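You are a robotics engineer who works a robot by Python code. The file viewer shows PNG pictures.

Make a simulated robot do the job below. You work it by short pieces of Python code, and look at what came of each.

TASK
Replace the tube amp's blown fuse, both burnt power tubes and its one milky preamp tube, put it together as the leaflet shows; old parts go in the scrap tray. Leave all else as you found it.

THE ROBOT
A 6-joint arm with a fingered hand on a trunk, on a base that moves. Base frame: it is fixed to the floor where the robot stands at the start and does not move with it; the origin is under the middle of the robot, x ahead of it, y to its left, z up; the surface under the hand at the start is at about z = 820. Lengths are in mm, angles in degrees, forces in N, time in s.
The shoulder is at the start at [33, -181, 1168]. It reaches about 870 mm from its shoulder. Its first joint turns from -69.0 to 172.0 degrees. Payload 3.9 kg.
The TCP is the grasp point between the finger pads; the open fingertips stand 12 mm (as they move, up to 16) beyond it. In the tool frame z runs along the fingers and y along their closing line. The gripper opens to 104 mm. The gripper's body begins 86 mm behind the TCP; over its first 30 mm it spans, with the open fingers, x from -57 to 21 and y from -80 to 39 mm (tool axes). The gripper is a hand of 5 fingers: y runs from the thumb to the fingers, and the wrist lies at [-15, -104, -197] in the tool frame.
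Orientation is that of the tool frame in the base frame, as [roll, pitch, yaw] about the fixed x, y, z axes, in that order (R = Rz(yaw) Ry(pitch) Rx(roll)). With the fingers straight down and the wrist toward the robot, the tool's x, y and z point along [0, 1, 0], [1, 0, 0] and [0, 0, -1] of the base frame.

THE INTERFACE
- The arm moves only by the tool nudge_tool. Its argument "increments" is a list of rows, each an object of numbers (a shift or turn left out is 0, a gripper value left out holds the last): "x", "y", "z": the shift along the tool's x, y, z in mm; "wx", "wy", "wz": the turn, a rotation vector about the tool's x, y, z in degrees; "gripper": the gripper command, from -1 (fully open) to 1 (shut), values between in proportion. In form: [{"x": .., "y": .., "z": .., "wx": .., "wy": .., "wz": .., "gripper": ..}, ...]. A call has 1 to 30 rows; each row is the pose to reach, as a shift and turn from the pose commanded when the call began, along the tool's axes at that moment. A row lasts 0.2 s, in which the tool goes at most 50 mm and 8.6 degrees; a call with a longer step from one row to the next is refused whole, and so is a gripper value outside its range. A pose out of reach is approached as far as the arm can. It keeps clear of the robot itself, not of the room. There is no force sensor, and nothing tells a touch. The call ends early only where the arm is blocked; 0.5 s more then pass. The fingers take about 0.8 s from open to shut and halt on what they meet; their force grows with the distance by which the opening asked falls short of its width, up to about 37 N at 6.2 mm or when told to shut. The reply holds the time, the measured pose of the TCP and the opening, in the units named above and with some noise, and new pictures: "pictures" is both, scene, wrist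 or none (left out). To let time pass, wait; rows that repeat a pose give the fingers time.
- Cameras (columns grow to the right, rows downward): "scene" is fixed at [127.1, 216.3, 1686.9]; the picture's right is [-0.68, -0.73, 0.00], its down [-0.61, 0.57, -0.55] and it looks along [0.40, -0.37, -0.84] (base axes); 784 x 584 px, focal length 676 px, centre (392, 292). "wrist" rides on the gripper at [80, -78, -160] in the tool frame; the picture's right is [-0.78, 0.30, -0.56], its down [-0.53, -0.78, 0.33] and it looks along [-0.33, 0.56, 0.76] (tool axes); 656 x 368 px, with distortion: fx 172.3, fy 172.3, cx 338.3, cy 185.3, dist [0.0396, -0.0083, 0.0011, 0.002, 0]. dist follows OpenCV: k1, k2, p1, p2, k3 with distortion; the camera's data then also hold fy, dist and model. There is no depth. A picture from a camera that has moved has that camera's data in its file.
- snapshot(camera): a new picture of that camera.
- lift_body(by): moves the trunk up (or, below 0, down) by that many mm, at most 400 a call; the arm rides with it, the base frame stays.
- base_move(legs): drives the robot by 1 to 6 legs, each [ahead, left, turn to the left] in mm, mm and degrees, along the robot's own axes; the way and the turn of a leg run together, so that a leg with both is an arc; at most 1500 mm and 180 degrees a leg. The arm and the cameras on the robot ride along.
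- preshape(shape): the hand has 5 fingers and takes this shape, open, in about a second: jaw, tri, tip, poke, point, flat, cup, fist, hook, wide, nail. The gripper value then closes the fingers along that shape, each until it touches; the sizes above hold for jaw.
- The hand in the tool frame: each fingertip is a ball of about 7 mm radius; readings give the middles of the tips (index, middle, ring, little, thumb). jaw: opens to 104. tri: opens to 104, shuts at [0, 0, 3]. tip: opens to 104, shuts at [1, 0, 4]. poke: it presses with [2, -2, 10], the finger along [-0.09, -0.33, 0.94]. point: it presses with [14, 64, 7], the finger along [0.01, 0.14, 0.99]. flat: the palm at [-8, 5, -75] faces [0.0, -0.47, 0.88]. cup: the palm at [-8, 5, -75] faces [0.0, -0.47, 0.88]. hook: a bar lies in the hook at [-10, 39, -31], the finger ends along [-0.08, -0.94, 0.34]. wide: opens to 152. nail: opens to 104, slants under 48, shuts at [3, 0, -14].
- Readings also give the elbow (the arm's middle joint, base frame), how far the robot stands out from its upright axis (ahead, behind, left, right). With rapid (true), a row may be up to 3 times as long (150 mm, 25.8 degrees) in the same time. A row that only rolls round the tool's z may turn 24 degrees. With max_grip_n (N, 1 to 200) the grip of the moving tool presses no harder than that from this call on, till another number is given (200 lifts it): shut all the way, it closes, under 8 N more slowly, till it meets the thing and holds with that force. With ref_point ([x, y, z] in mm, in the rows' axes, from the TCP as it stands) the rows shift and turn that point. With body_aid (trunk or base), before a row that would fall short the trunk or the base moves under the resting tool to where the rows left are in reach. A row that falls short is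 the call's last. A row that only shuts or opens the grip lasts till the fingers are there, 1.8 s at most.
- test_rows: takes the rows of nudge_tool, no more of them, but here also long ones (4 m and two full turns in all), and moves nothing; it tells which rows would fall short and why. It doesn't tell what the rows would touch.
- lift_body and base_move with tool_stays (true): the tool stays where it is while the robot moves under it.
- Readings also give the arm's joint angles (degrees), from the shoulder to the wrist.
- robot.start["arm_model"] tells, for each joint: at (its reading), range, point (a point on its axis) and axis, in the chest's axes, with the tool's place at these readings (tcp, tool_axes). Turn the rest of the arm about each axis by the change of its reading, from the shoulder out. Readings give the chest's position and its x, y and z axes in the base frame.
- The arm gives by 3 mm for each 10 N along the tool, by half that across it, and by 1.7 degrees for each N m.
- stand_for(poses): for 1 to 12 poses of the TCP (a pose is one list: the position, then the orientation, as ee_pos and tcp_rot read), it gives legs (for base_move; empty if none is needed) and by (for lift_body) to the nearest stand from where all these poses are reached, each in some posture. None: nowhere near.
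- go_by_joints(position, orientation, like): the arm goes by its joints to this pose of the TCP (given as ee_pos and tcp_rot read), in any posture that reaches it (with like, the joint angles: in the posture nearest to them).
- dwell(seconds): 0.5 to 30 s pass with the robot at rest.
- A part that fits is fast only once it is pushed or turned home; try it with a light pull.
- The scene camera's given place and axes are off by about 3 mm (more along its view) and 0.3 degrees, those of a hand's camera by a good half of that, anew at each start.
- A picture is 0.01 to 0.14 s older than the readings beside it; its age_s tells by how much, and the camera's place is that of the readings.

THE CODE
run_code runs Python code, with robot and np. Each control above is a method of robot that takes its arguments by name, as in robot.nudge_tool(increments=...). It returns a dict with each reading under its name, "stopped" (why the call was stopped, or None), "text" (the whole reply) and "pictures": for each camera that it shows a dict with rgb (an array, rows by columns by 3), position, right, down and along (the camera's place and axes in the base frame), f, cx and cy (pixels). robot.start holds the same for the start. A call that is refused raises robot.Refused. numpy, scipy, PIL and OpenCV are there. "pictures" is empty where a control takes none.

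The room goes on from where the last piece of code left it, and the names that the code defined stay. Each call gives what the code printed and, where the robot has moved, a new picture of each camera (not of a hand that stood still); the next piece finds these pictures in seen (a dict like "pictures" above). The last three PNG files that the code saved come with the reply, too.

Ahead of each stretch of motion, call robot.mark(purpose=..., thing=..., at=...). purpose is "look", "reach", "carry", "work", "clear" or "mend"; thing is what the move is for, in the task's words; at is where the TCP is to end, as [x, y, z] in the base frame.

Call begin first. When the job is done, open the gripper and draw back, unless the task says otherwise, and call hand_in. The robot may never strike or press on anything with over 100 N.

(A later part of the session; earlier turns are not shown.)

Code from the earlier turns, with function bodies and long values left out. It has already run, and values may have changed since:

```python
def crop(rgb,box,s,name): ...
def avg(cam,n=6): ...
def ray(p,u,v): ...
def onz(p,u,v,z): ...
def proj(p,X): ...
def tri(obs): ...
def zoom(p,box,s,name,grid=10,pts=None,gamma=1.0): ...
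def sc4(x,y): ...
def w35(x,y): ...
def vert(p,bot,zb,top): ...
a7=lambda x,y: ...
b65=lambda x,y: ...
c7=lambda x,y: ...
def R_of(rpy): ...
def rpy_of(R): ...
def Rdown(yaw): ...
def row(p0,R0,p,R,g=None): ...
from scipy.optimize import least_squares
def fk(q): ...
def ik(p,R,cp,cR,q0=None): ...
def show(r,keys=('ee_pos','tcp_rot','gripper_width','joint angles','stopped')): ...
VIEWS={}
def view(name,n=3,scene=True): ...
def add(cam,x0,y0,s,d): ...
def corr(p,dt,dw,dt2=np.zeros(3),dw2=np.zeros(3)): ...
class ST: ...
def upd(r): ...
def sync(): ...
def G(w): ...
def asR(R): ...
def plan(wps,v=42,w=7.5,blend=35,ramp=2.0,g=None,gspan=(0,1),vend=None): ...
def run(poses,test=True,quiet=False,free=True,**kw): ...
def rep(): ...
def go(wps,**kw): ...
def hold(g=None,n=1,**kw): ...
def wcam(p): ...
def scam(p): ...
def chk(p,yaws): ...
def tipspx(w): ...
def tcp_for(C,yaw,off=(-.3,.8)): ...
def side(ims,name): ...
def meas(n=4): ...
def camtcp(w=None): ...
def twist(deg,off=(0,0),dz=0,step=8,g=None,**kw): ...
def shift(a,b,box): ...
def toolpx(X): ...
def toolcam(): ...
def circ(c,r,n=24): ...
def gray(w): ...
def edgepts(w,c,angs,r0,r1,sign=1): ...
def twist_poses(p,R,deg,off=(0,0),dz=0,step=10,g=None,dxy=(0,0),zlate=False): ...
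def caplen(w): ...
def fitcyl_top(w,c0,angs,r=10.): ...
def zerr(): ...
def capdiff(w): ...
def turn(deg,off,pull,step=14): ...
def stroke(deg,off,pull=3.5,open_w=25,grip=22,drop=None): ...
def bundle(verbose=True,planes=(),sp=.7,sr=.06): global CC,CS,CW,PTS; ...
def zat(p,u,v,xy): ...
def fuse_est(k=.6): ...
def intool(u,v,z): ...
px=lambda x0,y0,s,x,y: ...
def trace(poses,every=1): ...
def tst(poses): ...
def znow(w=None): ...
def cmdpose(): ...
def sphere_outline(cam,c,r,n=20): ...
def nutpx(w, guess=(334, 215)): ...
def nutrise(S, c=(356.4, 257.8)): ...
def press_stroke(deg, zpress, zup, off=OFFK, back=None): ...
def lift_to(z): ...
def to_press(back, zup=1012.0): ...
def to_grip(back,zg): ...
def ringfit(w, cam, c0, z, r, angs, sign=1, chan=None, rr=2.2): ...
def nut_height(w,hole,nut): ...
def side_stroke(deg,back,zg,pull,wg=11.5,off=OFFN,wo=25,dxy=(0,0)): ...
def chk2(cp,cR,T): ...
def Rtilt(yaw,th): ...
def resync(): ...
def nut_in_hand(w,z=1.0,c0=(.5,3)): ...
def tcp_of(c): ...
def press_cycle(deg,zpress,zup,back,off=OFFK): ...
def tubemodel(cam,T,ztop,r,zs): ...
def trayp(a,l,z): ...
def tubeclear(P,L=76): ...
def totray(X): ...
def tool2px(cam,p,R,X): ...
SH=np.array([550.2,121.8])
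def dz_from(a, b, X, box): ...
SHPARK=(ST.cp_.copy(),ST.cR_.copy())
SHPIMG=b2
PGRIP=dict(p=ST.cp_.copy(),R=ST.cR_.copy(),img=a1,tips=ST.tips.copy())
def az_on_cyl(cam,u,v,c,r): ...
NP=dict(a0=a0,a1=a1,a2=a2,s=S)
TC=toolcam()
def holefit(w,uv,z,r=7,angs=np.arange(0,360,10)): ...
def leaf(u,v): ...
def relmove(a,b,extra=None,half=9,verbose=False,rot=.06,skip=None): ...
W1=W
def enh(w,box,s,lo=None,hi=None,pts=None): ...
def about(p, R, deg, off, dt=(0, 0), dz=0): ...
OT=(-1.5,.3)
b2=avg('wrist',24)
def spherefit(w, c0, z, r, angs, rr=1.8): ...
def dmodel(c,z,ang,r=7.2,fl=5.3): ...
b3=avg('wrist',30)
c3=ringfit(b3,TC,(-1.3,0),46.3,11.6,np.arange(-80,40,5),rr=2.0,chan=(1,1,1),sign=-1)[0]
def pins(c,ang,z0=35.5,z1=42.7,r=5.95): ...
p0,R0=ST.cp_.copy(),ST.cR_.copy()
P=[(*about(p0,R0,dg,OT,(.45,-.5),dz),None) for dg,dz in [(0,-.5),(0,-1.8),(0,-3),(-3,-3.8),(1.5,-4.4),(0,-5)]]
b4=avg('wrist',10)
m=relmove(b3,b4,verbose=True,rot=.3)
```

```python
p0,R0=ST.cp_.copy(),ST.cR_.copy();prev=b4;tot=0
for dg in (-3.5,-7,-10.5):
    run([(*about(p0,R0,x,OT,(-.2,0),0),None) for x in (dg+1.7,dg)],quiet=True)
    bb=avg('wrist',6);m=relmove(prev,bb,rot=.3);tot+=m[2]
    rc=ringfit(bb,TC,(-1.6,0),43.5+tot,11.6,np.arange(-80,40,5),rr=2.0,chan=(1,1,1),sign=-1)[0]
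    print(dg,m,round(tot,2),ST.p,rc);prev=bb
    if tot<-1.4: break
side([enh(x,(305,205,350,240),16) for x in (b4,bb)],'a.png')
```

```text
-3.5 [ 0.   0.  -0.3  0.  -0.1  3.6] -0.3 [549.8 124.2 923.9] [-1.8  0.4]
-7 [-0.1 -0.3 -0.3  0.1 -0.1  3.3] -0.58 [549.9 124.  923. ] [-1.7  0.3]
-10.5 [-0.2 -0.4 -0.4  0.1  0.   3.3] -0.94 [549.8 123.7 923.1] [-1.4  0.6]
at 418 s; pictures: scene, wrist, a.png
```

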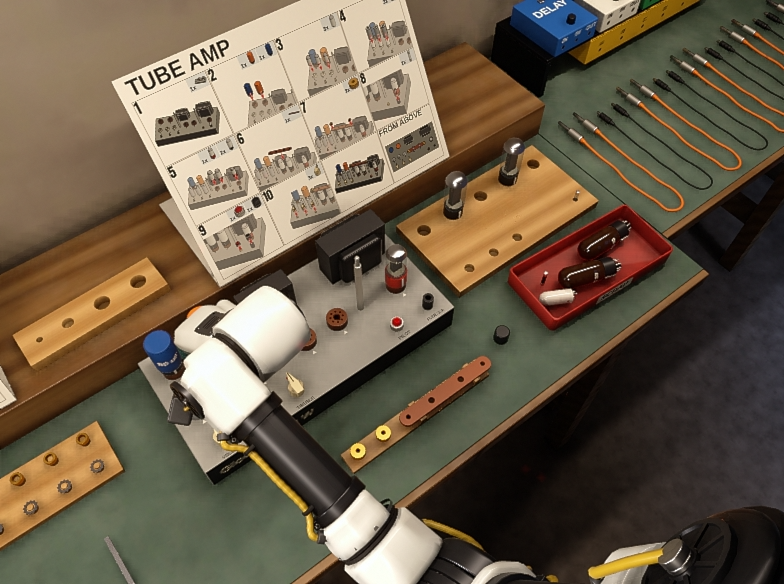

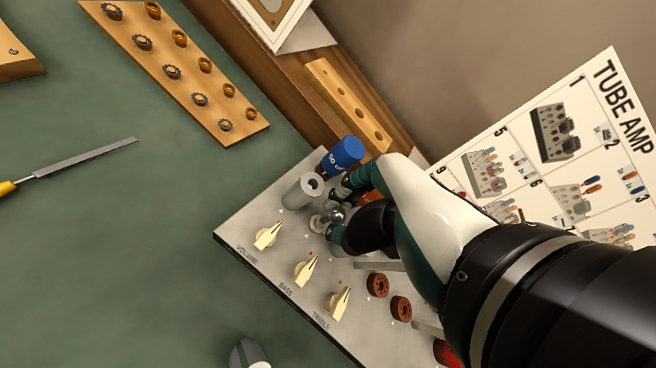

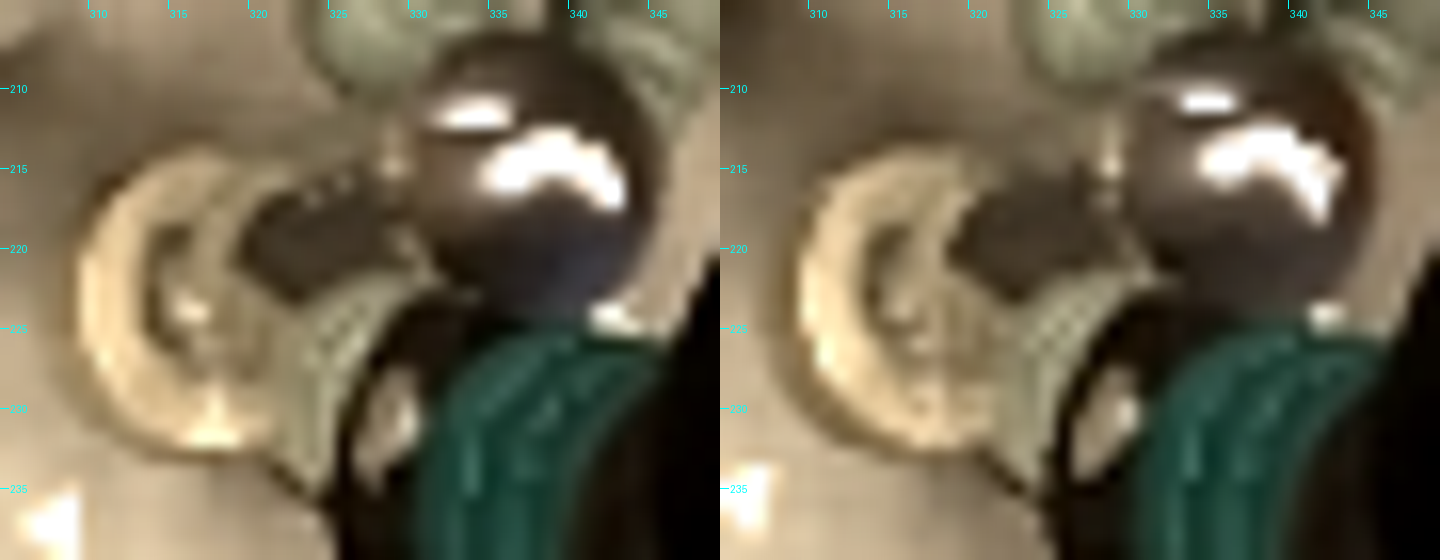

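```python
p0,R0=ST.cp_.copy(),ST.cR_.copy();prev=bb
for dg,dz in ((0,-2.5),(-3.5,-2.5),(-7,-2.5)):
    run([(*about(p0,R0,x,OT,(0,0),dz),None) for x in (min(0,dg+1.7),dg)],quiet=True)
    bb=avg('wrist',6);m=relmove(prev,bb,rot=.3);tot+=m[2]
    rc=ringfit(bb,TC,(-1.6,0),43.5+tot,11.6,np.arange(-80,40,5),rr=2.0,chan=(1,1,1),sign=-1)[0]
    print(dg,m,round(tot,2),ST.p,camtcp(bb)[0],ST.cp_,rc);prev=bb
    if m[2]<-1.5: break
side([enh(x,(305,205,350,240),16) for x in (b4,bb)],'a.png')
```

```text
0 [ 0.1  0.2 -0.2  0.1 -0.1  0.6] -1.15 [549.7 124.1 922.9] [552.3 124.1 923.3] [549.8 124.3 919.2] [-1.7  0.2]
-3.5 [ 0.1  0.5 -0.1 -0.2 -0.1  3.1] -1.22 [549.8 124.5 923. ] [550.7 124.9 924. ] [549.8 124.2 919.2] [-1.9 -0.3]
-7 [-0.2 -0.8 -0.2  0.1  0.   3.5] -1.45 [549.7 123.7 923. ] [550.1 124.4 924.2] [549.7 124.2 919.2] [-1.1  0.2]
at 420 s; pictures: scene, wrist, a.png
```

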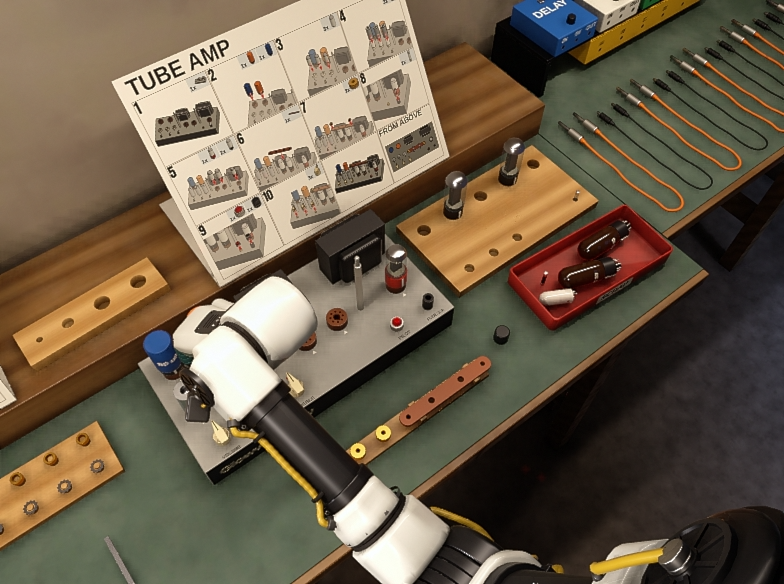

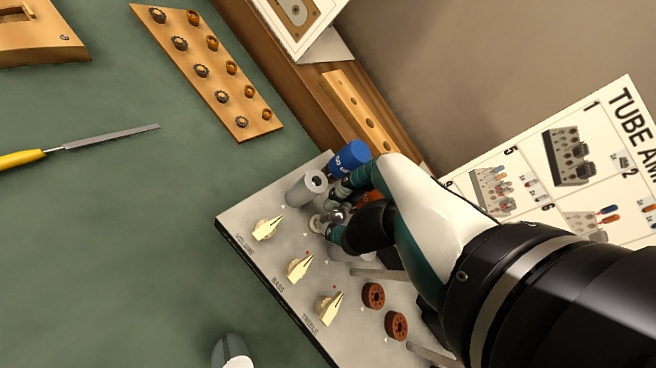

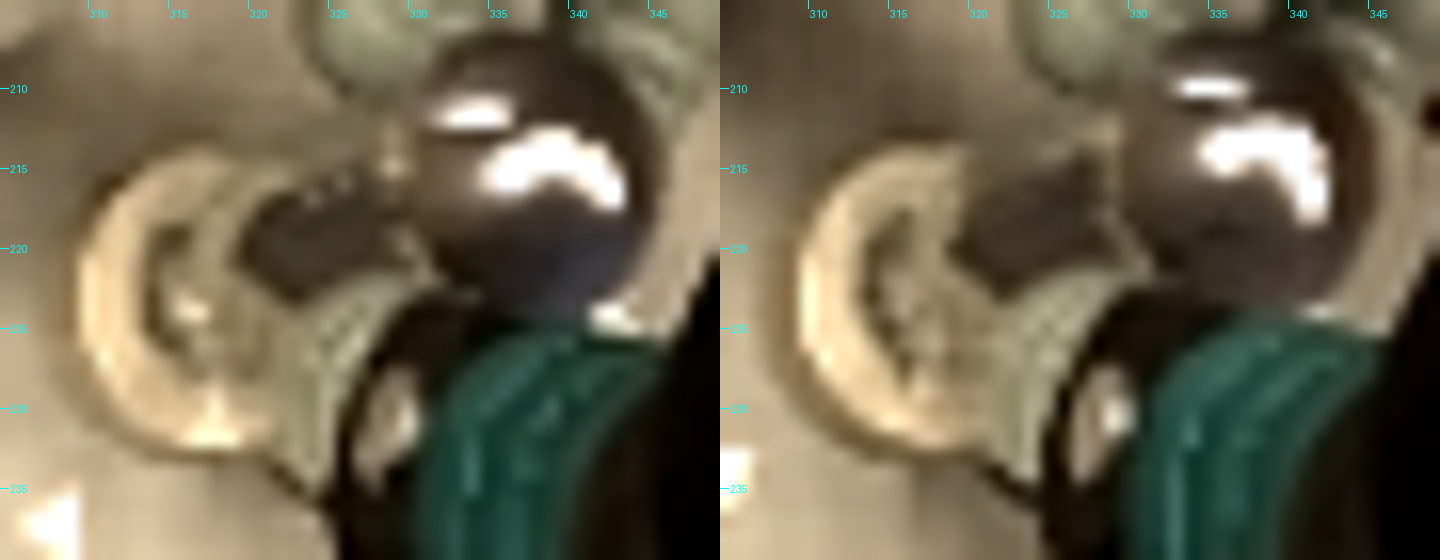

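```python
robot.mark(purpose='mend',thing='new preamp tube',at=[550.5,125,917])
p0,R0=ST.cp_.copy(),ST.cR_.copy();prev=bb
OT=(-2.1,-.25)
P=[(*about(p0,R0,dg,OT,(.5*f,.3*f),dz),None) for dg,f,dz in [(1,0,3.5),(6,.5,6.5),(11.5,1,7),(12,1,6.2)]]
run(P)
b5=avg('wrist',16);m=relmove(b3,b5,rot=.3,verbose=True);print(m,camtcp(b5)[0],ST.cp_)
for zz in (43,44,45): print(zz,ringfit(b5,TC,(-1.6,0),zz,11.6,np.arange(-80,40,5),rr=2.0,chan=(1,1,1),sign=-1))
side([enh(x,(307,212,329,234),26) for x in (b3,b5)],'a.png')
```

```text
pos [550.6 124.1 926.3] rot [179.9, -0.3, 96.3] w 8.2 | err [ 0.36 -0.7   0.9 ] [ 0.31 -0.07  0.3 ] | q [ 17.  -7.   0.  96.  -7. -76.   0.] chest z 1336.9
14 pts rms 0.3934402848432213
[-0.4  0.8 -1.1  0.   0.1  5.7] [551.1 123.4 926.9] [550.2 124.8 925.4]
43 (array([-1.1, -0.4]), np.float64(0.09876303422011112), np.float64(0.0310247081486823))
44 (array([-1.4, -0. ]), np.float64(0.10158957944132929), np.float64(0.04994456421016391))
45 (array([-1.8,  0.3]), np.float64(0.1017624835264348), np.float64(0.04832297208492076))
at 421 s; pictures: scene, wrist, a.png
```

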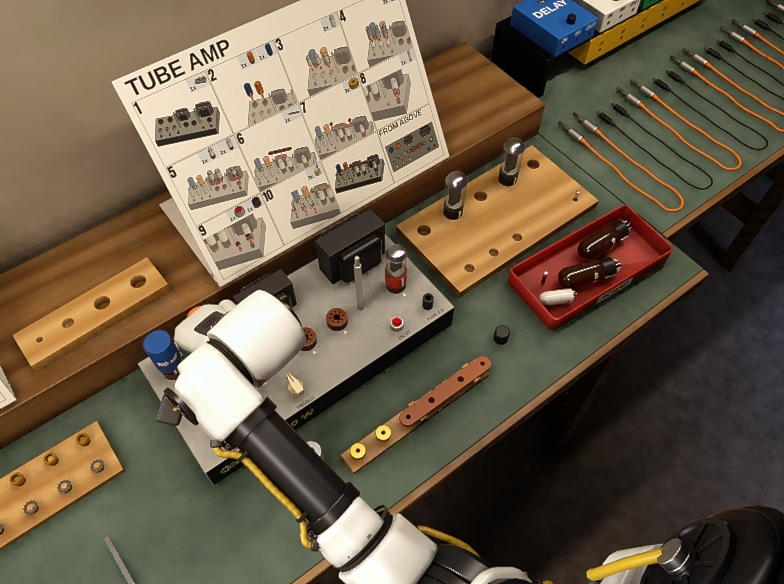

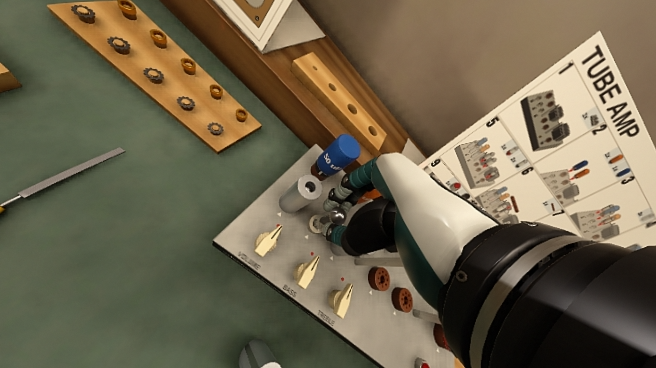

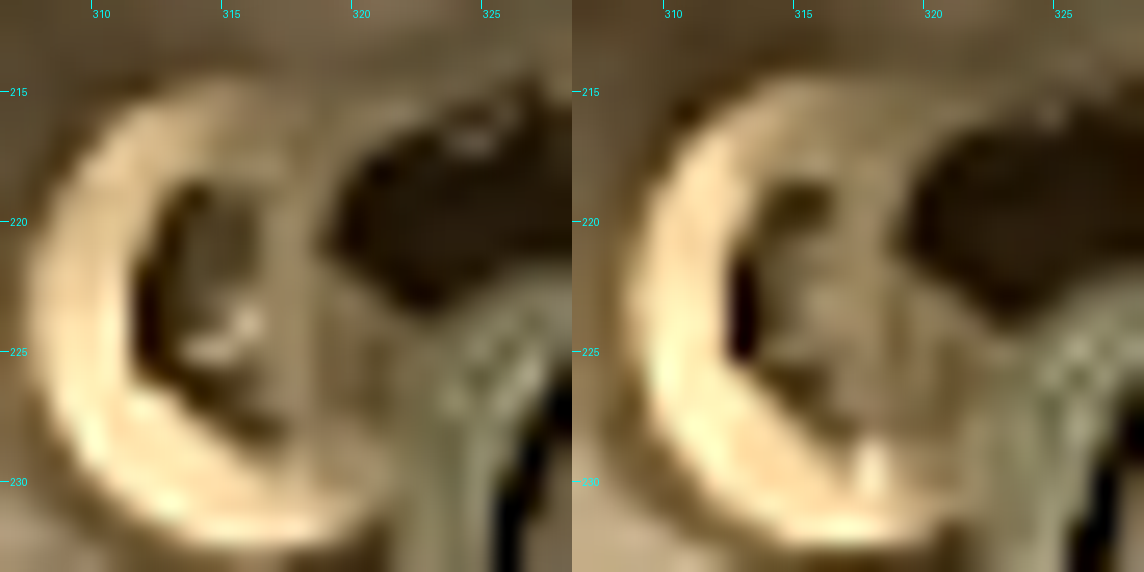

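```python
from scipy.special import erf
def cornerfit(w,uv0,z=27.5,rad=3.3,ang0=10):
    g=w['rgb'].astype(float)[...,1]
    U,V=np.meshgrid(np.arange(int(uv0[0])-5,int(uv0[0])+7),np.arange(int(uv0[1])-5,int(uv0[1])+7));U=U.ravel();V=V.ravel()
    X=np.array([intool(u,v,z)[:2] for u,v in zip(U,V)]);c0=intool(*uv0,z)[:2];a=np.radians(ang0)
    ex=np.array([np.cos(a),np.sin(a)]);ey=np.array([-ex[1],ex[0]]);xx=(X-c0)@ex;yy=(X-c0)@ey
    k=(xx>-5.2)&(xx<2.0)&(yy>-2.2)&(yy<4.5);X=X[k];I=g[V[k],U[k]]
    def f(s):
        a=np.radians(s[2]);ex=np.array([np.cos(a),np.sin(a)]);ey=np.array([-ex[1],ex[0]]);d=X-s[:2]
        m=.25*(1+erf(-(d@ex)/s[3]))*(1+erf((d@ey)/s[3]))
        return s[4]+(s[5]-s[4])*m-I
    s=least_squares(f,[*c0,ang0,1.,I.max(),I.min()],loss='soft_l1',f_scale=4)
    cov=np.linalg.inv(s.jac.T@s.jac)*np.mean(s.fun**2)
    return s.x.round(2).tolist(),np.sqrt(np.diag(cov))[:3].round(2).tolist()
for nm,w,uv in [('a0',NP['a0'],(318.2,219.2)),('a1',NP['a1'],(318.4,220)),('a2',NP['a2'],(319.2,220.5)),('W1',W1,(319,220.9)),('b1',NP['b1'],(318.8,220.7)),('b2',NP['b2'],(318.6,220.7)),('b3',b3,(319,220.9)),('b4',b4,(319,220.9)),('b5',b5,(319,220.9))]:
    print(nm,*cornerfit(w,uv), spherefit(w,(-1,.5),-5.5,9.7,np.arange(0,360,10)))
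```

```text
a0 [5.66, -1.26, 12.09, 0.4, 94.03, 34.5] [0.1, 0.2, 2.37] (array([0.3, 0.4]), 0.04)
a1 [5.39, -2.36, 9.29, 0.33, 90.13, 34.52] [0.07, 0.07, 1.05] (array([-0.3, -1. ]), -0.0)
a2 [3.73, -2.66, 5.0, 0.68, 112.91, 37.4] [0.12, 0.11, 1.8] (array([-0.4,  0.2]), -0.13)
W1 [4.41, -2.71, 7.38, 0.8, 103.67, 41.82] [0.17, 0.23, 3.01] (array([-0.3, -0. ]), 0.33)
b1 [4.32, -3.18, 3.31, 0.7, 99.69, 40.4] [0.11, 0.12, 1.8] (array([-0.4, -0.2]), -0.0)
b2 [4.93, -2.67, 9.36, 0.47, 94.63, 41.22] [0.1, 0.14, 1.82] (array([-0.5, -0. ]), -0.08)
b3 [4.4, -2.92, 5.06, 0.76, 97.3, 40.57] [0.19, 0.19, 3.0] (array([-0.2, -0.1]), 0.03)
b4 [4.42, -2.67, 6.32, 0.73, 90.74, 40.07] [0.13, 0.15, 2.2] (array([-0.5, -0.1]), -0.08)
b5 [4.28, -3.09, 1.02, 0.68, 96.35, 40.8] [0.12, 0.12, 1.76] (array([-0.6,  0. ]), 0.1)
at 421 s; pictures: none, as the robot has not moved
```

```python
p0,R0=ST.cp_.copy(),ST.cR_.copy();OT=(-1.05,-.3)
pc,Rc=about(p0,R0,6,OT,(-.9,.4),0)
P=[(*about(p0,R0,4,OT,(-.9,.4),0),None),(pc+[0,0,-.8],Rc,None),(pc+[0,0,-2],Rc,None),(pc+[0,0,-3],Rc,None)]
run(P)
b6=avg('wrist',10);m=relmove(b4,b6,rot=.3,verbose=True);print(m,camtcp(b6)[0],ST.cp_)
print(ringfit(b6,TC,(-1.6,0),43.5+m[2],11.6,np.arange(-80,40,5),rr=2.0,chan=(1,1,1),sign=-1),cornerfit(b6,(319,220.9)))
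if m[2]>-.9:
    p1=ST.cp_.copy();P=[]
    for k in range(1,11):
        a=k*2*np.pi/5;r=.5+.16*k
        P.append((*about(p1,Rc,2.5*(-1)**k,OT,(r*np.cos(a),r*np.sin(a)),0),None))
    P.append((p1,Rc,None))
    print(tst(P));run(P)
    b7=avg('wrist',10);m=relmove(b4,b7,rot=.3,verbose=True);print(m,camtcp(b7)[0],ST.cp_)
    print(ringfit(b7,TC,(-1.6,0),43.5+m[2],11.6,np.arange(-80,40,5),rr=2.0,chan=(1,1,1),sign=-1),cornerfit(b7,(319,220.9)))
    side([enh(x,(305,205,350,240),16) for x in (b6,b7)],'a.png')
```

```text
pos [550.3 122.6 923.5] rot [-179.9, -0.2, 90.2] w 9.4 | err [-0.54 -1.32  1.1 ] [0.2 0.1 0.2] | q [ 17.  -8.   0.  94. -13. -75.   6.] chest z 1336.9
15 pts rms 0.09490813827371604
[ 0.4 -1.1 -0.1  0.2  0.3 -0.1] [550.9 123.8 923.5] [550.8 123.9 922.4]
(array([-0.9,  0.2]), np.float64(0.09842827249229291), np.float64(0.012586427628738406)) ([5.26, -2.2, 13.48, 0.19, 96.66, 42.23], [0.07, 0.11, 1.59])
['every row is in reach']
pos [550. 125. 923.] rot [179.9, 0.0, 89.9] w 9.5 | err [-0.84  1.08  0.6 ] [-0.  -0.1 -0.1] | q [ 17.  -9.   0.  94. -13. -74.   6.] chest z 1336.9
15 pts rms 0.08359101932276418
[-0.1 -0.1 -0.9  0.   0.  -0.3] [550.7 123.9 922.7] [550.8 123.9 922.4]
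(array([-1.9,  0.5]), np.float64(0.14437753115636465), np.float64(-0.005198699532862783)) ([4.25, -2.66, 4.15, 0.75, 91.01, 39.74], [0.15, 0.18, 2.56])
at 425 s; pictures: scene, wrist, a.png
```

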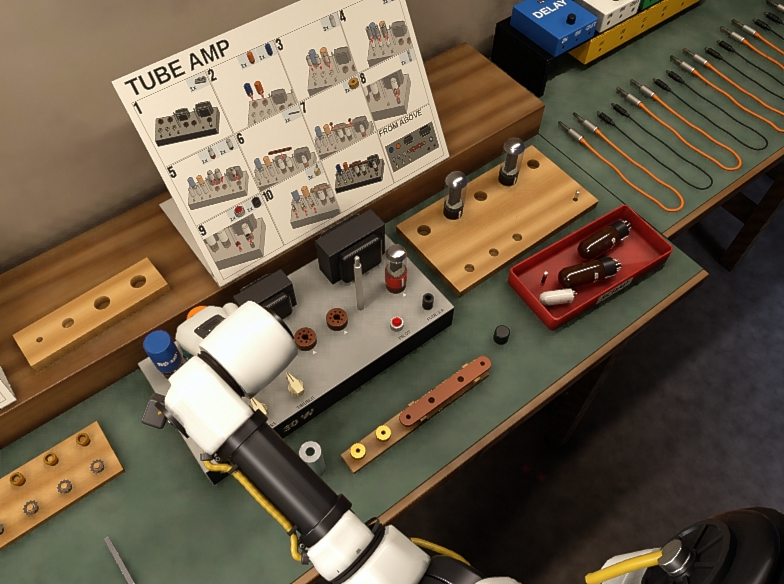

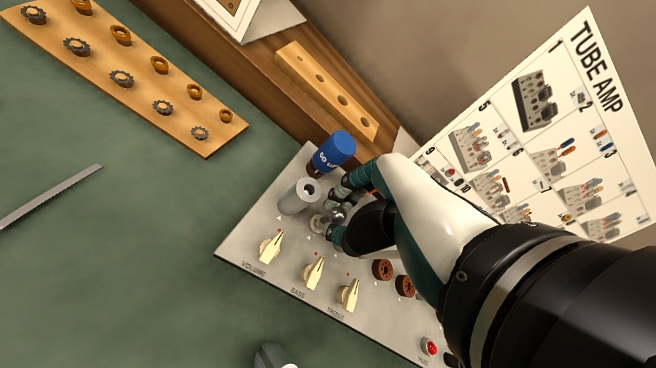

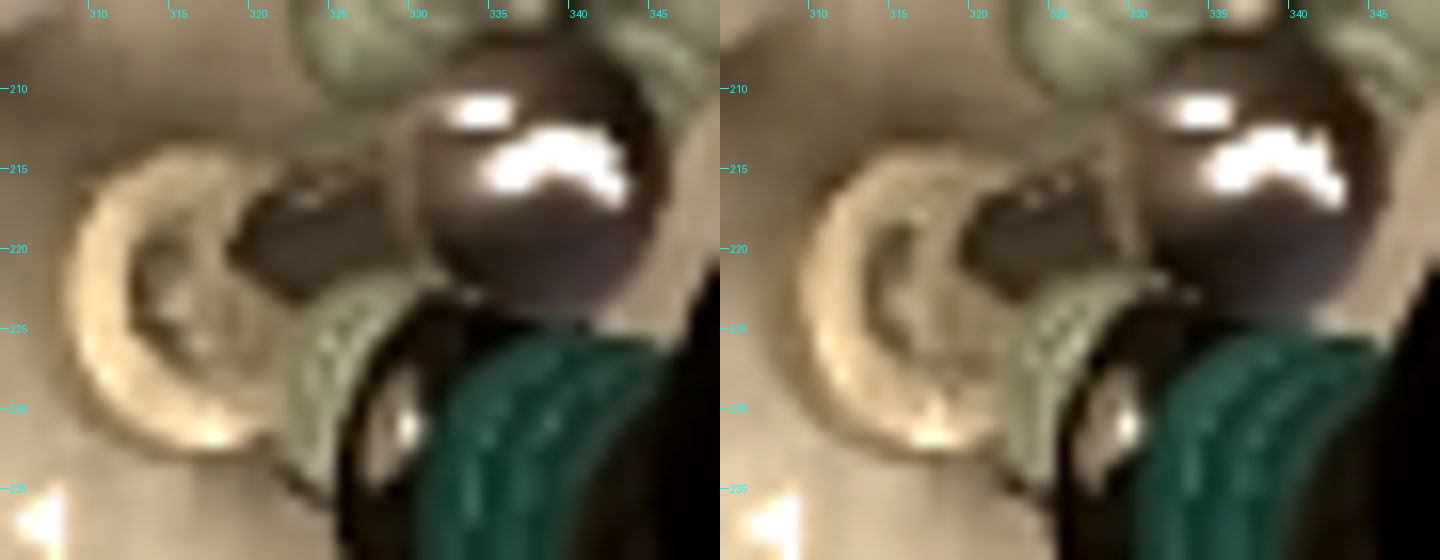

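```python
robot.mark(purpose='work',thing='new preamp tube',at=[550.5,124.5,917])
p1=ST.cp_.copy()+Rc@np.array([.5,0,0])
run([(p1+[0,0,-1.6],Rc,None),(p1+[0,0,-3.2],Rc,None)])
b8=avg('wrist',10);m=relmove(b7,b8,rot=.3,verbose=True);print(m,camtcp(b8)[0],ST.cp_)
print(ringfit(b8,TC,(-1.6,0),42.6+m[2],11.6,np.arange(-80,40,5),rr=2.0,chan=(1,1,1),sign=-1),cornerfit(b8,(319,220.9)),cornerfit(bb,(319,220.9)))
side([enh(x,(305,205,350,240),16) for x in (b7,b8)],'a.png')
```

```text
pos [550.5 124.3 922.4] rot [179.8, -0.1, 89.9] w 9.5 | err [-0.34 -0.12  3.2 ] [ 0.1 -0.2 -0.1] | q [ 17.  -9.   0.  94. -13. -74.   6.] chest z 1338.1
15 pts rms 0.06500400927260028
[ 0.3 -0.1 -1.   0.  -0.1  0. ] [549.8 124.8 921.4] [550.8 124.4 919.2]
(array([-1.9,  0.2]), np.float64(0.17512732270350906), np.float64(0.04297573535744714)) ([4.21, -2.73, 3.47, 0.77, 89.77, 41.73], [0.28, 0.27, 4.07]) ([4.93, -2.27, 9.26, 0.61, 93.99, 41.08], [0.11, 0.11, 1.66])
at 426 s; pictures: scene, wrist, a.png
```

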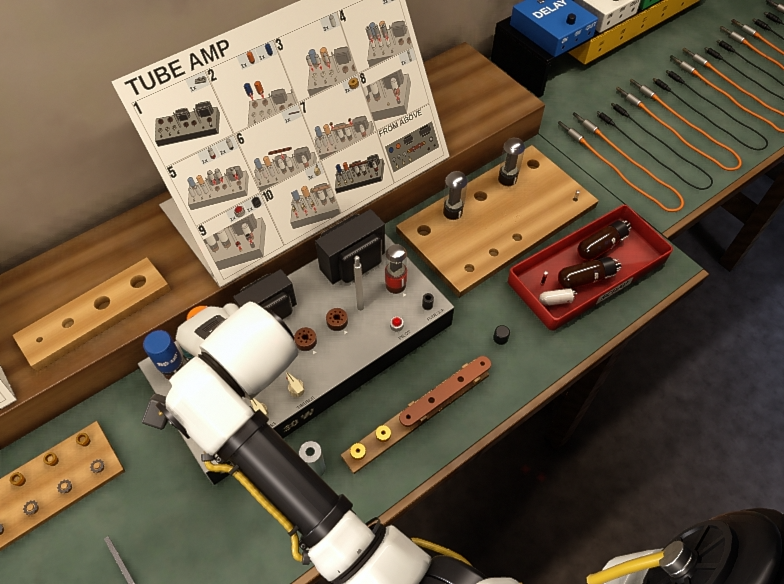

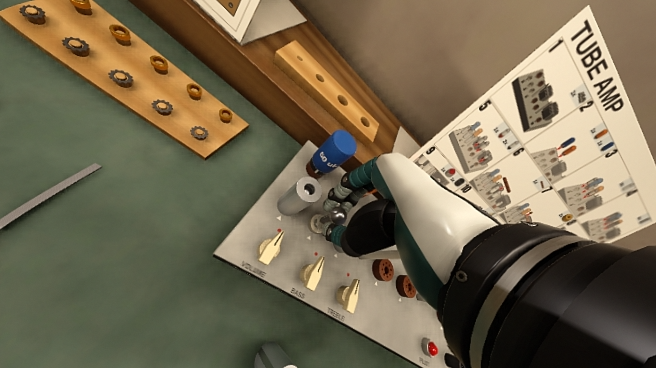

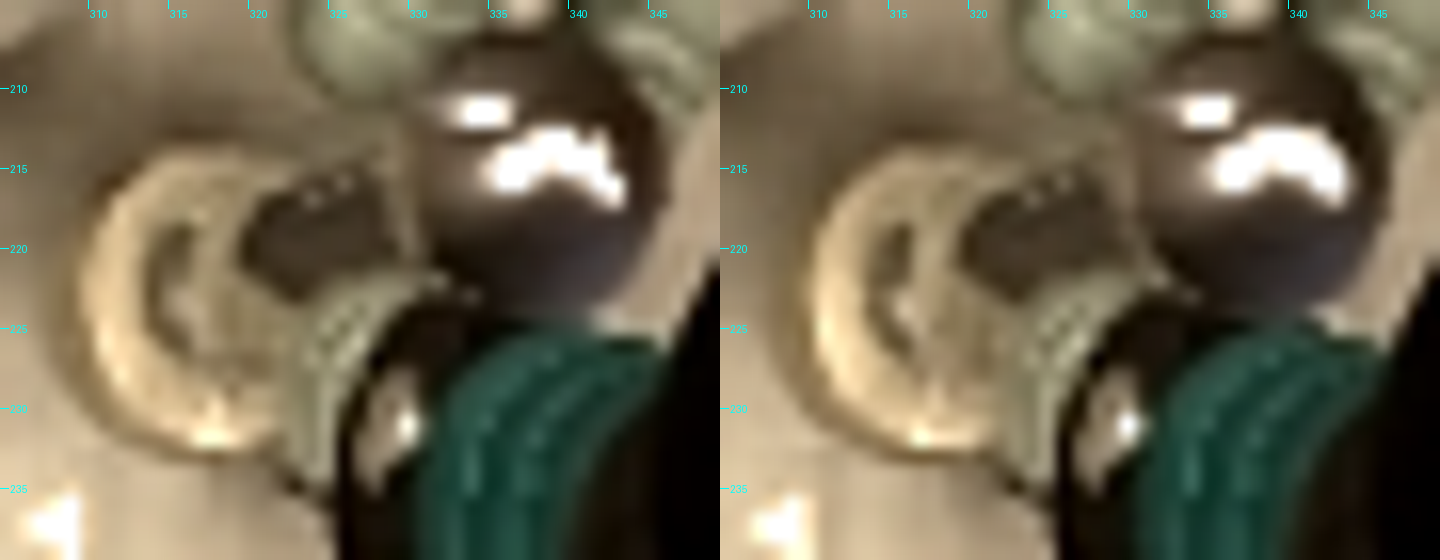

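```python
p1=ST.cp_.copy()
run([(p1+[0,0,-1.2],Rc,None),(p1+[0,0,-2.4],Rc,None),(p1+[0,0,-3.5],Rc,None)])
b9=avg('wrist',10);m=relmove(b8,b9,rot=.3,verbose=True);print(m,camtcp(b9)[0],ST.cp_)
print(ringfit(b9,TC,(-1.6,0),41.6+m[2],11.6,np.arange(-80,40,5),rr=2.0,chan=(1,1,1),sign=-1),cornerfit(b9,(319,220.9)),spherefit(b8,(-1,.5),-5.5,9.7,np.arange(0,360,10)),spherefit(b9,(-1,.5),-5.5,9.7,np.arange(0,360,10)))
side([enh(x,(305,205,350,240),16) for x in (b8,b9)],'a.png')
```

```text
pos [551.8 124.5 920.7] rot [179.5, -0.1, 89.9] w 9.5 | err [0.96 0.08 5.  ] [ 0.1 -0.5 -0.1] | q [ 17.  -9.   0.  94. -13. -73.   7.] chest z 1338.1
15 pts rms 0.05600135805373603
[ 0.4  0.2 -1.2  0.  -0.2 -0. ] [551.4 124.4 920.8] [550.8 124.4 915.7]
(array([-2.2, -0.4]), np.float64(0.07767206729043519), np.float64(-0.006229288046089465)) ([3.71, -3.17, 1.3, 0.6, 89.06, 39.93], [0.13, 0.13, 2.24]) (array([-1.2,  0.7]), 0.14) (array([-0.8,  0.5]), -0.14)
at 427 s; pictures: scene, wrist, a.png
```

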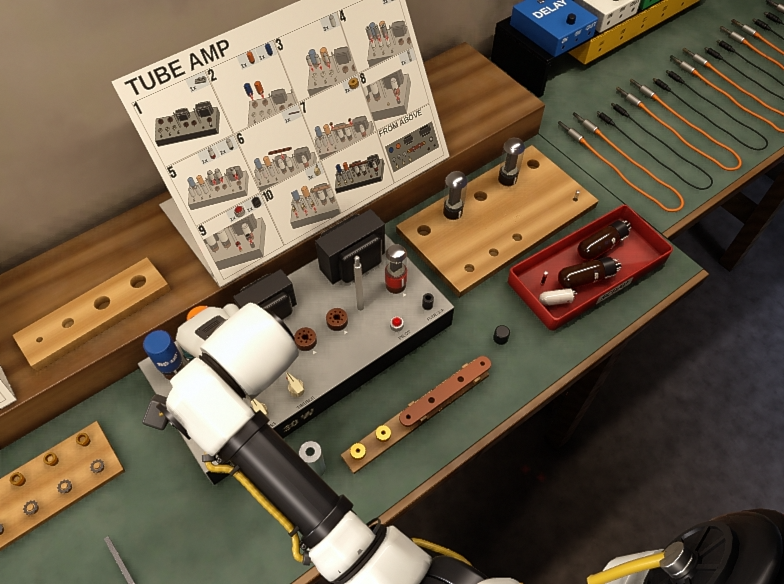

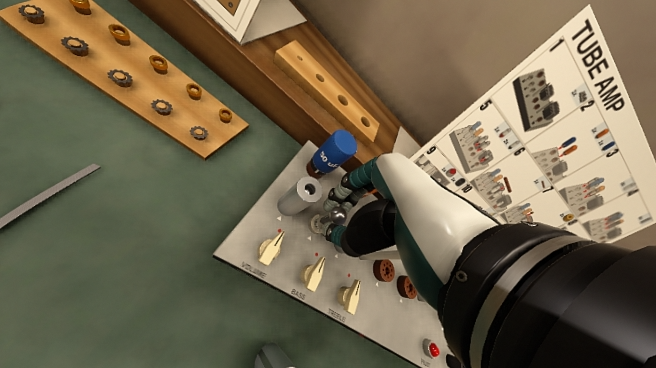

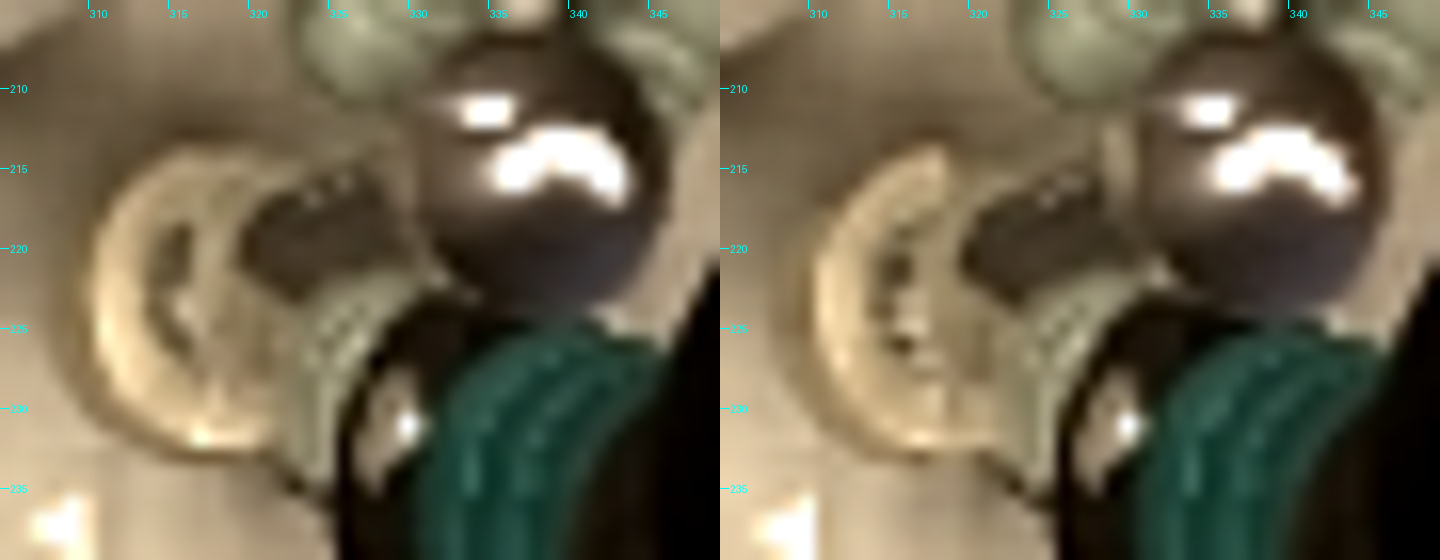

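```python
def press(dz,prev,n=3,dt=(0,0)):
    p1=ST.cp_.copy();R=ST.cR_.copy();d=R@np.array([dt[0],dt[1],0.])
    run([(p1+d*k/n+[0,0,dz*k/n],R,None) for k in range(1,n+1)])
    b=avg('wrist',10);m=relmove(prev,b,rot=.3);print('moved',m,'cam',camtcp(b)[0],'cmd',ST.cp_,ST.tips[[0,1,4]].tolist())
    return b,m
b10,m=press(-3,b9)
print(cornerfit(b10,(319,220.9)),spherefit(b10,(-1,.5),-5.5,9.7,np.arange(0,360,10)))
side([enh(x,(305,205,350,240),16) for x in (b9,b10)],'a.png')
```

```text
pos [550.7 124.7 917.4] rot [179.5, -0.1, 89.9] w 9.6 | err [-0.14  0.28  4.7 ] [ 0.1 -0.5 -0.1] | q [ 17.  -9.   0.  93. -13. -73.   7.] chest z 1338.1
moved [-0.4 -0.2 -3.3  0.   0.1  0. ] cam [552.2 124.1 917.8] cmd [550.8 124.4 912.7] [[9.9, 10.3, 4.3], [-8.9, 13.6, 3.0], [-0.1, -15.2, 3.2]]
([3.97, -2.92, 1.95, 0.67, 92.53, 40.01], [0.18, 0.17, 2.67]) (array([-0.8,  0.5]), -0.17)
at 427 s; pictures: scene, wrist, a.png
```

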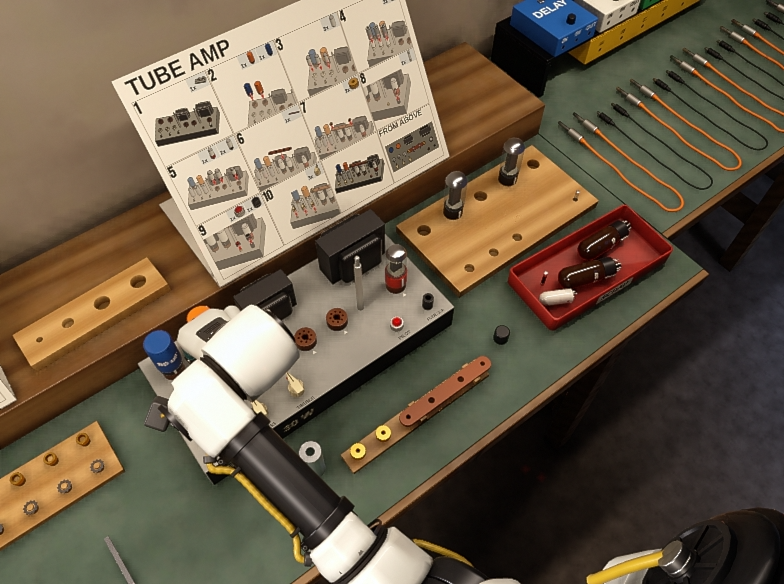

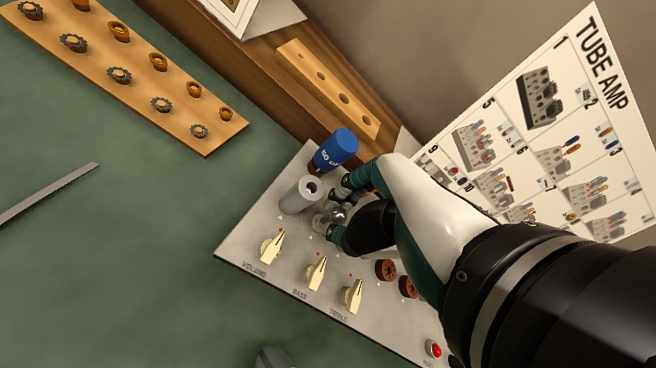

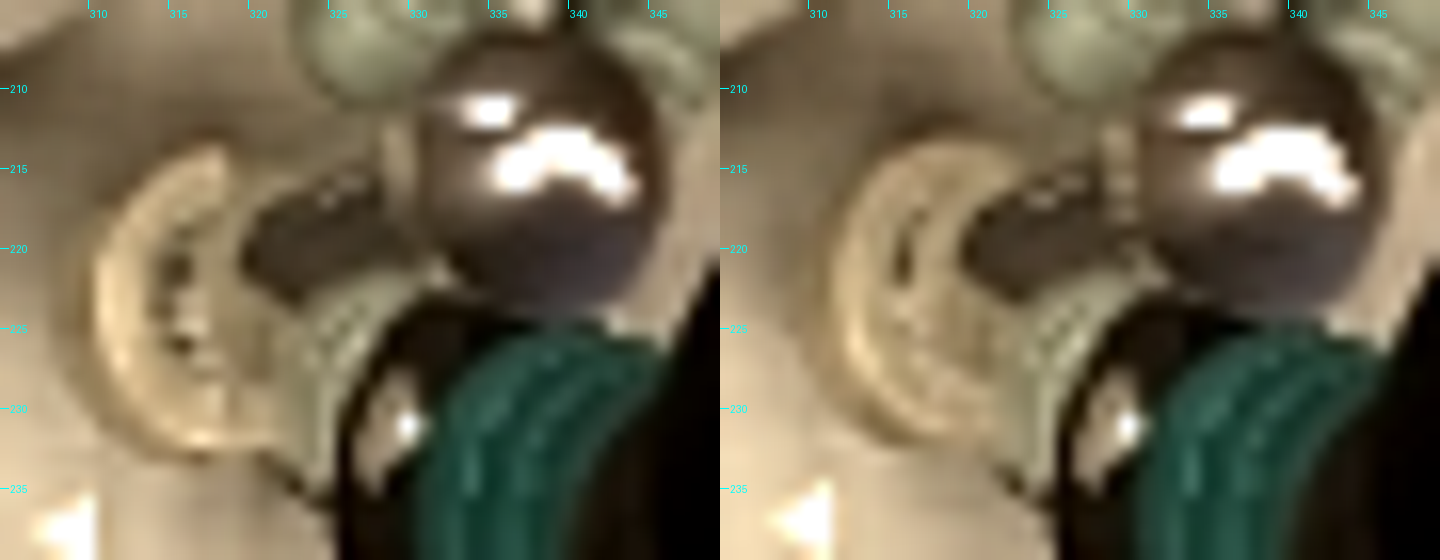

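```python
b11,m=press(-2.5,b10)
print(cornerfit(b11,(319,220.9)),spherefit(b11,(-1,.5),-5.5,9.7,np.arange(0,360,10)))
print(relmove(PGRIP['img'],b11,rot=.3,verbose=True))
side([enh(x,(305,205,350,240),16) for x in (b10,b11)],'a.png')
```

```text
pos [550.7 124.7 917.2] rot [179.4, -0.1, 89.9] w 9.6 | err [-0.14  0.28  7.  ] [ 0.1 -0.6 -0.1] | q [ 17.  -9.   0.  93. -13. -73.   7.] chest z 1337.7
moved [ 0.  -0.  -0.2  0.  -0.1 -0. ] cam [552.2 124.1 917.5] cmd [550.8 124.4 910.2] [[9.9, 10.3, 4.3], [-8.9, 13.6, 3.0], [-0.1, -15.2, 3.2]]
([3.82, -2.86, 2.12, 0.66, 92.17, 39.82], [0.17, 0.16, 2.75]) (array([-0.8,  0.3]), -0.17)
8 pts rms 0.4936740621013913
[ 0.3  2.2  2.3 -0.2 -1.3 -9.8]
at 428 s; pictures: scene, wrist, a.png
```

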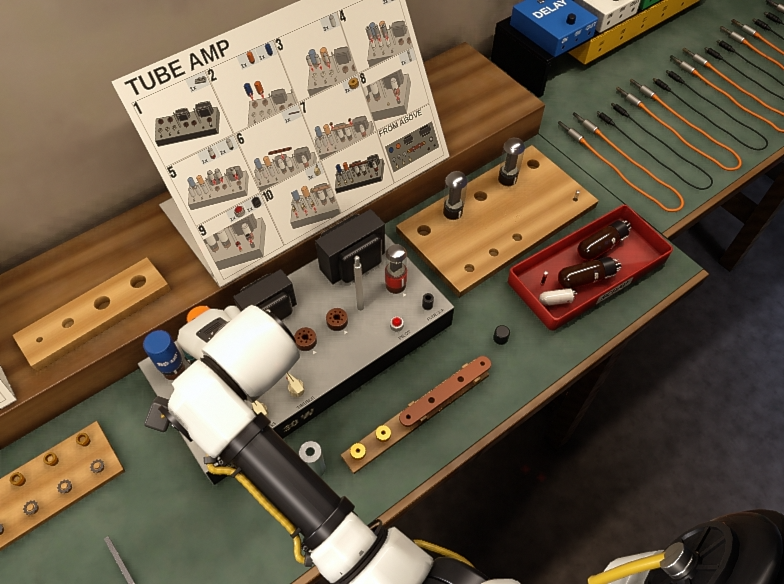

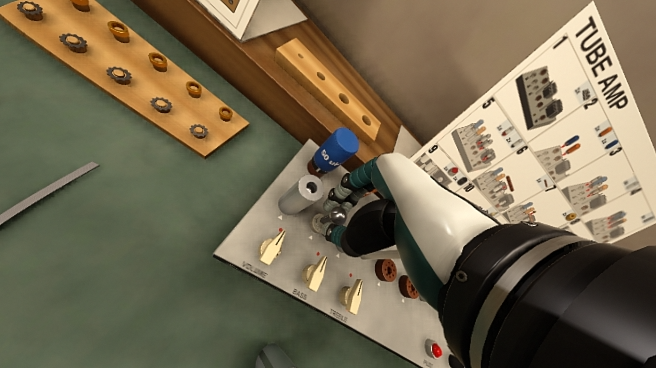

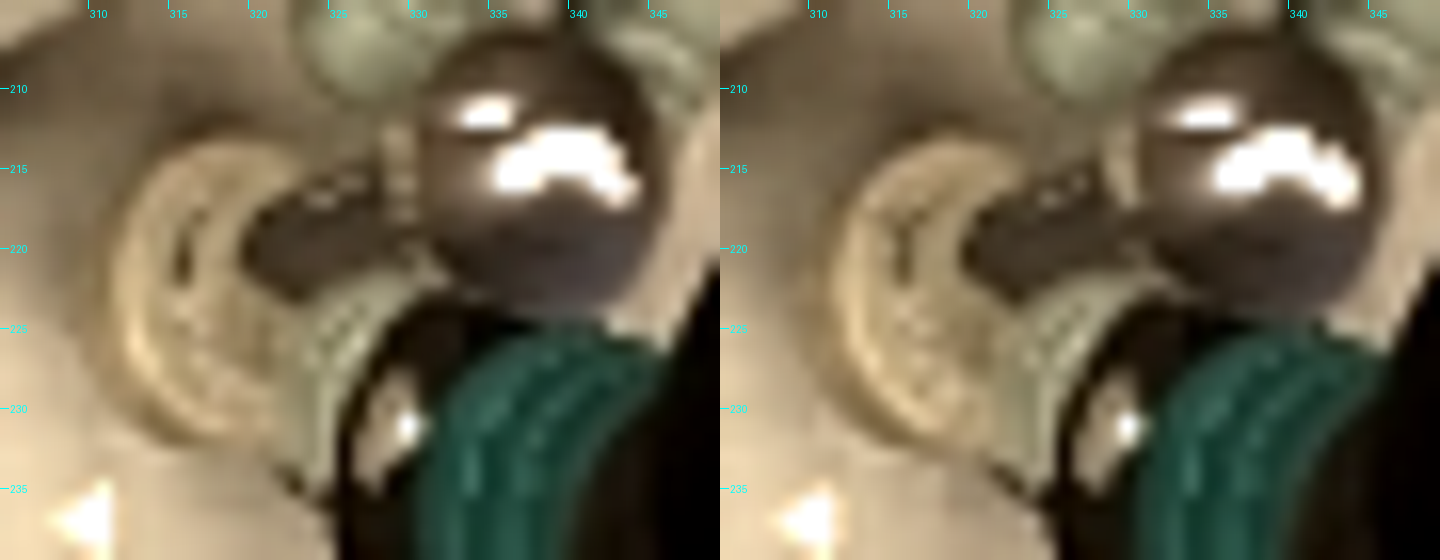

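```python
b12,m=press(9.3,b11,n=3)
print(cornerfit(b12,(319,220.9)))
side([enh(x,(305,205,350,240),16) for x in (b11,b12)],'a.png')
```

```text
pos [551.3 123.6 918.1] rot [179.9, 0.0, 89.9] w 9.4 | err [ 0.46 -0.82 -1.4 ] [-0.  -0.1 -0.1] | q [ 17.  -9.   0.  94. -13. -74.   7.] chest z 1337.1
moved [-0.4 -0.2  0.7 -0.   0.4  0. ] cam [551.  123.9 918.4] cmd [550.8 124.4 919.5] [[9.9, 10.3, 4.3], [-8.9, 13.6, 3.0], [-0.1, -15.2, 3.2]]
([4.34, -2.73, 4.53, 0.72, 90.39, 40.74], [0.12, 0.14, 2.02])
at 429 s; pictures: scene, wrist, a.png
```

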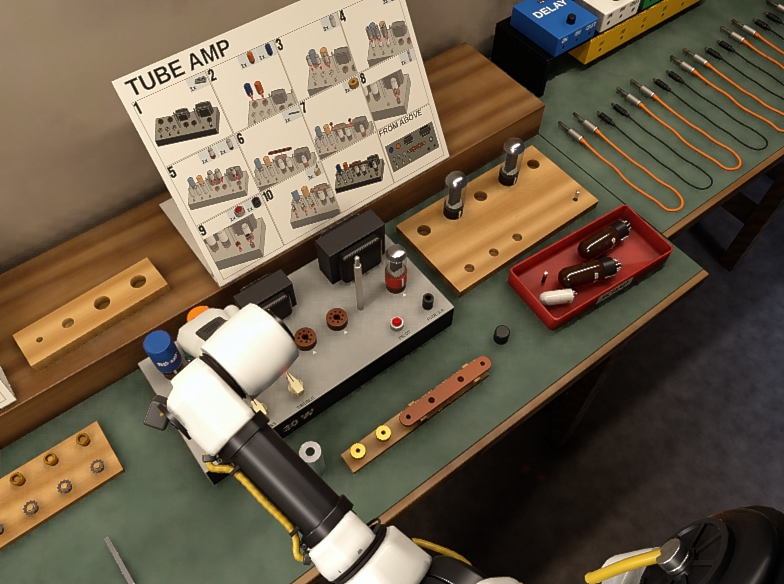

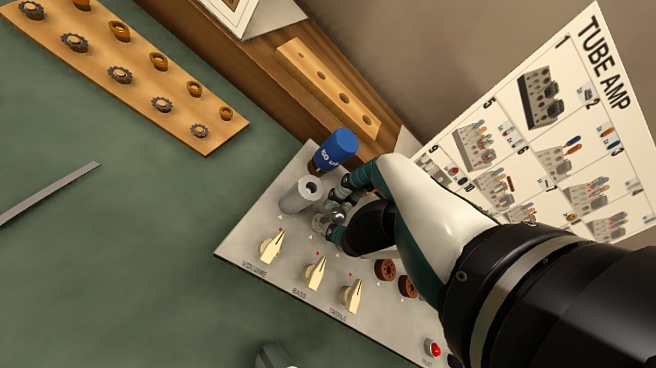

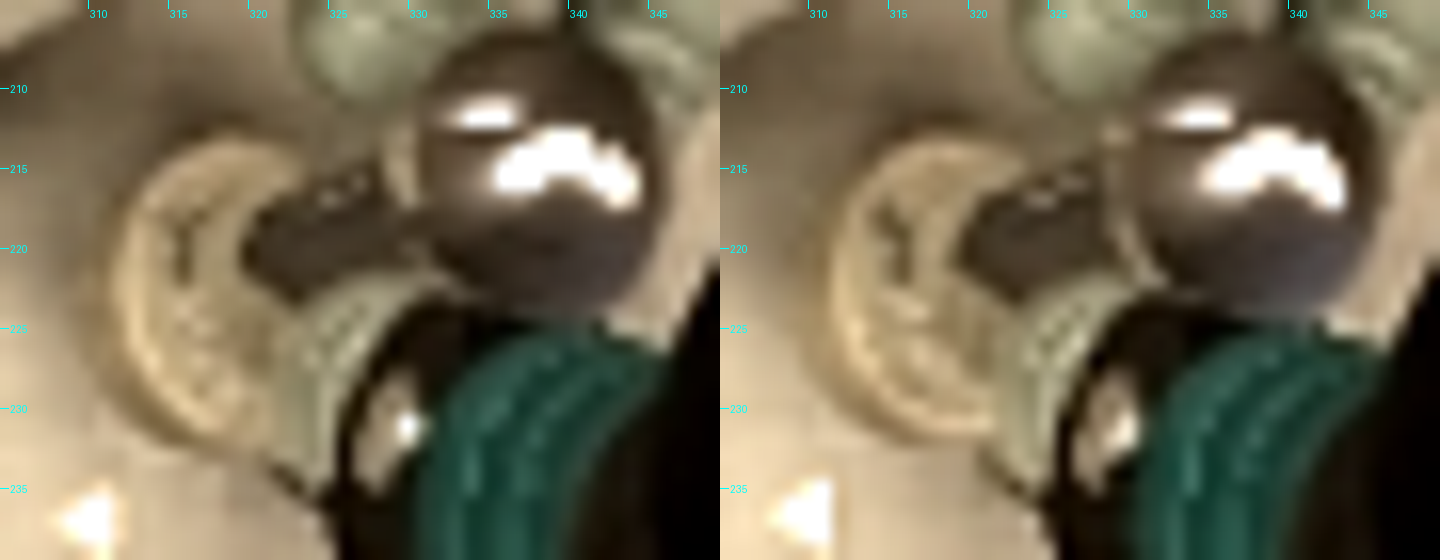

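```python
robot.mark(purpose='clear',thing='new preamp tube',at=ST.cp_.round(1).tolist())
hold(G(36))
b13=avg('wrist',10);print(relmove(b12,b13,rot=.3))
enh(b13,(300,195,355,245),16).save('a.png')
robot.mark(purpose='reach',thing='shield',at=[410,95,871.2])
p0=ST.cp_.copy();ps,Rs=SHPARK
P=plan([((p0[0],p0[1],962),94,16),((478,110,964),112,40),((ps[0],ps[1],922),Rs,20),(ps+[0,0,.3],Rs)],v=32,g=G(44),gspan=(.3,.7))
print(tst(P))
run(P)
view('sh2',n=6);W=VIEWS['sh2']['w'];S=VIEWS['sh2']['s']
side([zoom(x,(280,180,380,270),6,None,gamma=.8) for x in (SHPIMG,W)],'b.png')
pts=tubemodel(CC['S'],SH,932,10.5,[(882,11.5)])
side([zoom(S,(200,355,250,410),12,None,gamma=.9),zoom(VIEWS['sh1']['s'],(200,355,250,410),12,None,gamma=.9)],'c.png')
```

```text
pos [551.3 123.3 918.4] rot [179.8, 0.0, 89.9] w 38.2 | err [ 0.46 -1.12 -1.1 ] [-0.  -0.2 -0.1] | q [ 17.  -9.   0.  94. -13. -74.   7.] chest z 1337.2
[ 0.  -0.3  0.2 -0.   0.  -0. ]
['every row is in reach']
pos [411.2  95.7 872.5] rot [179.9, -0.1, 124.2] w 44.3 | err [1.2 0.7 1. ] [ 0.14 -0.03  0.2 ] | q [ -7.   5.   0. 117.  20. -76. -24.] chest z 1338.3
at 434 s; pictures: scene, wrist, a.png, b.png, c.png
```

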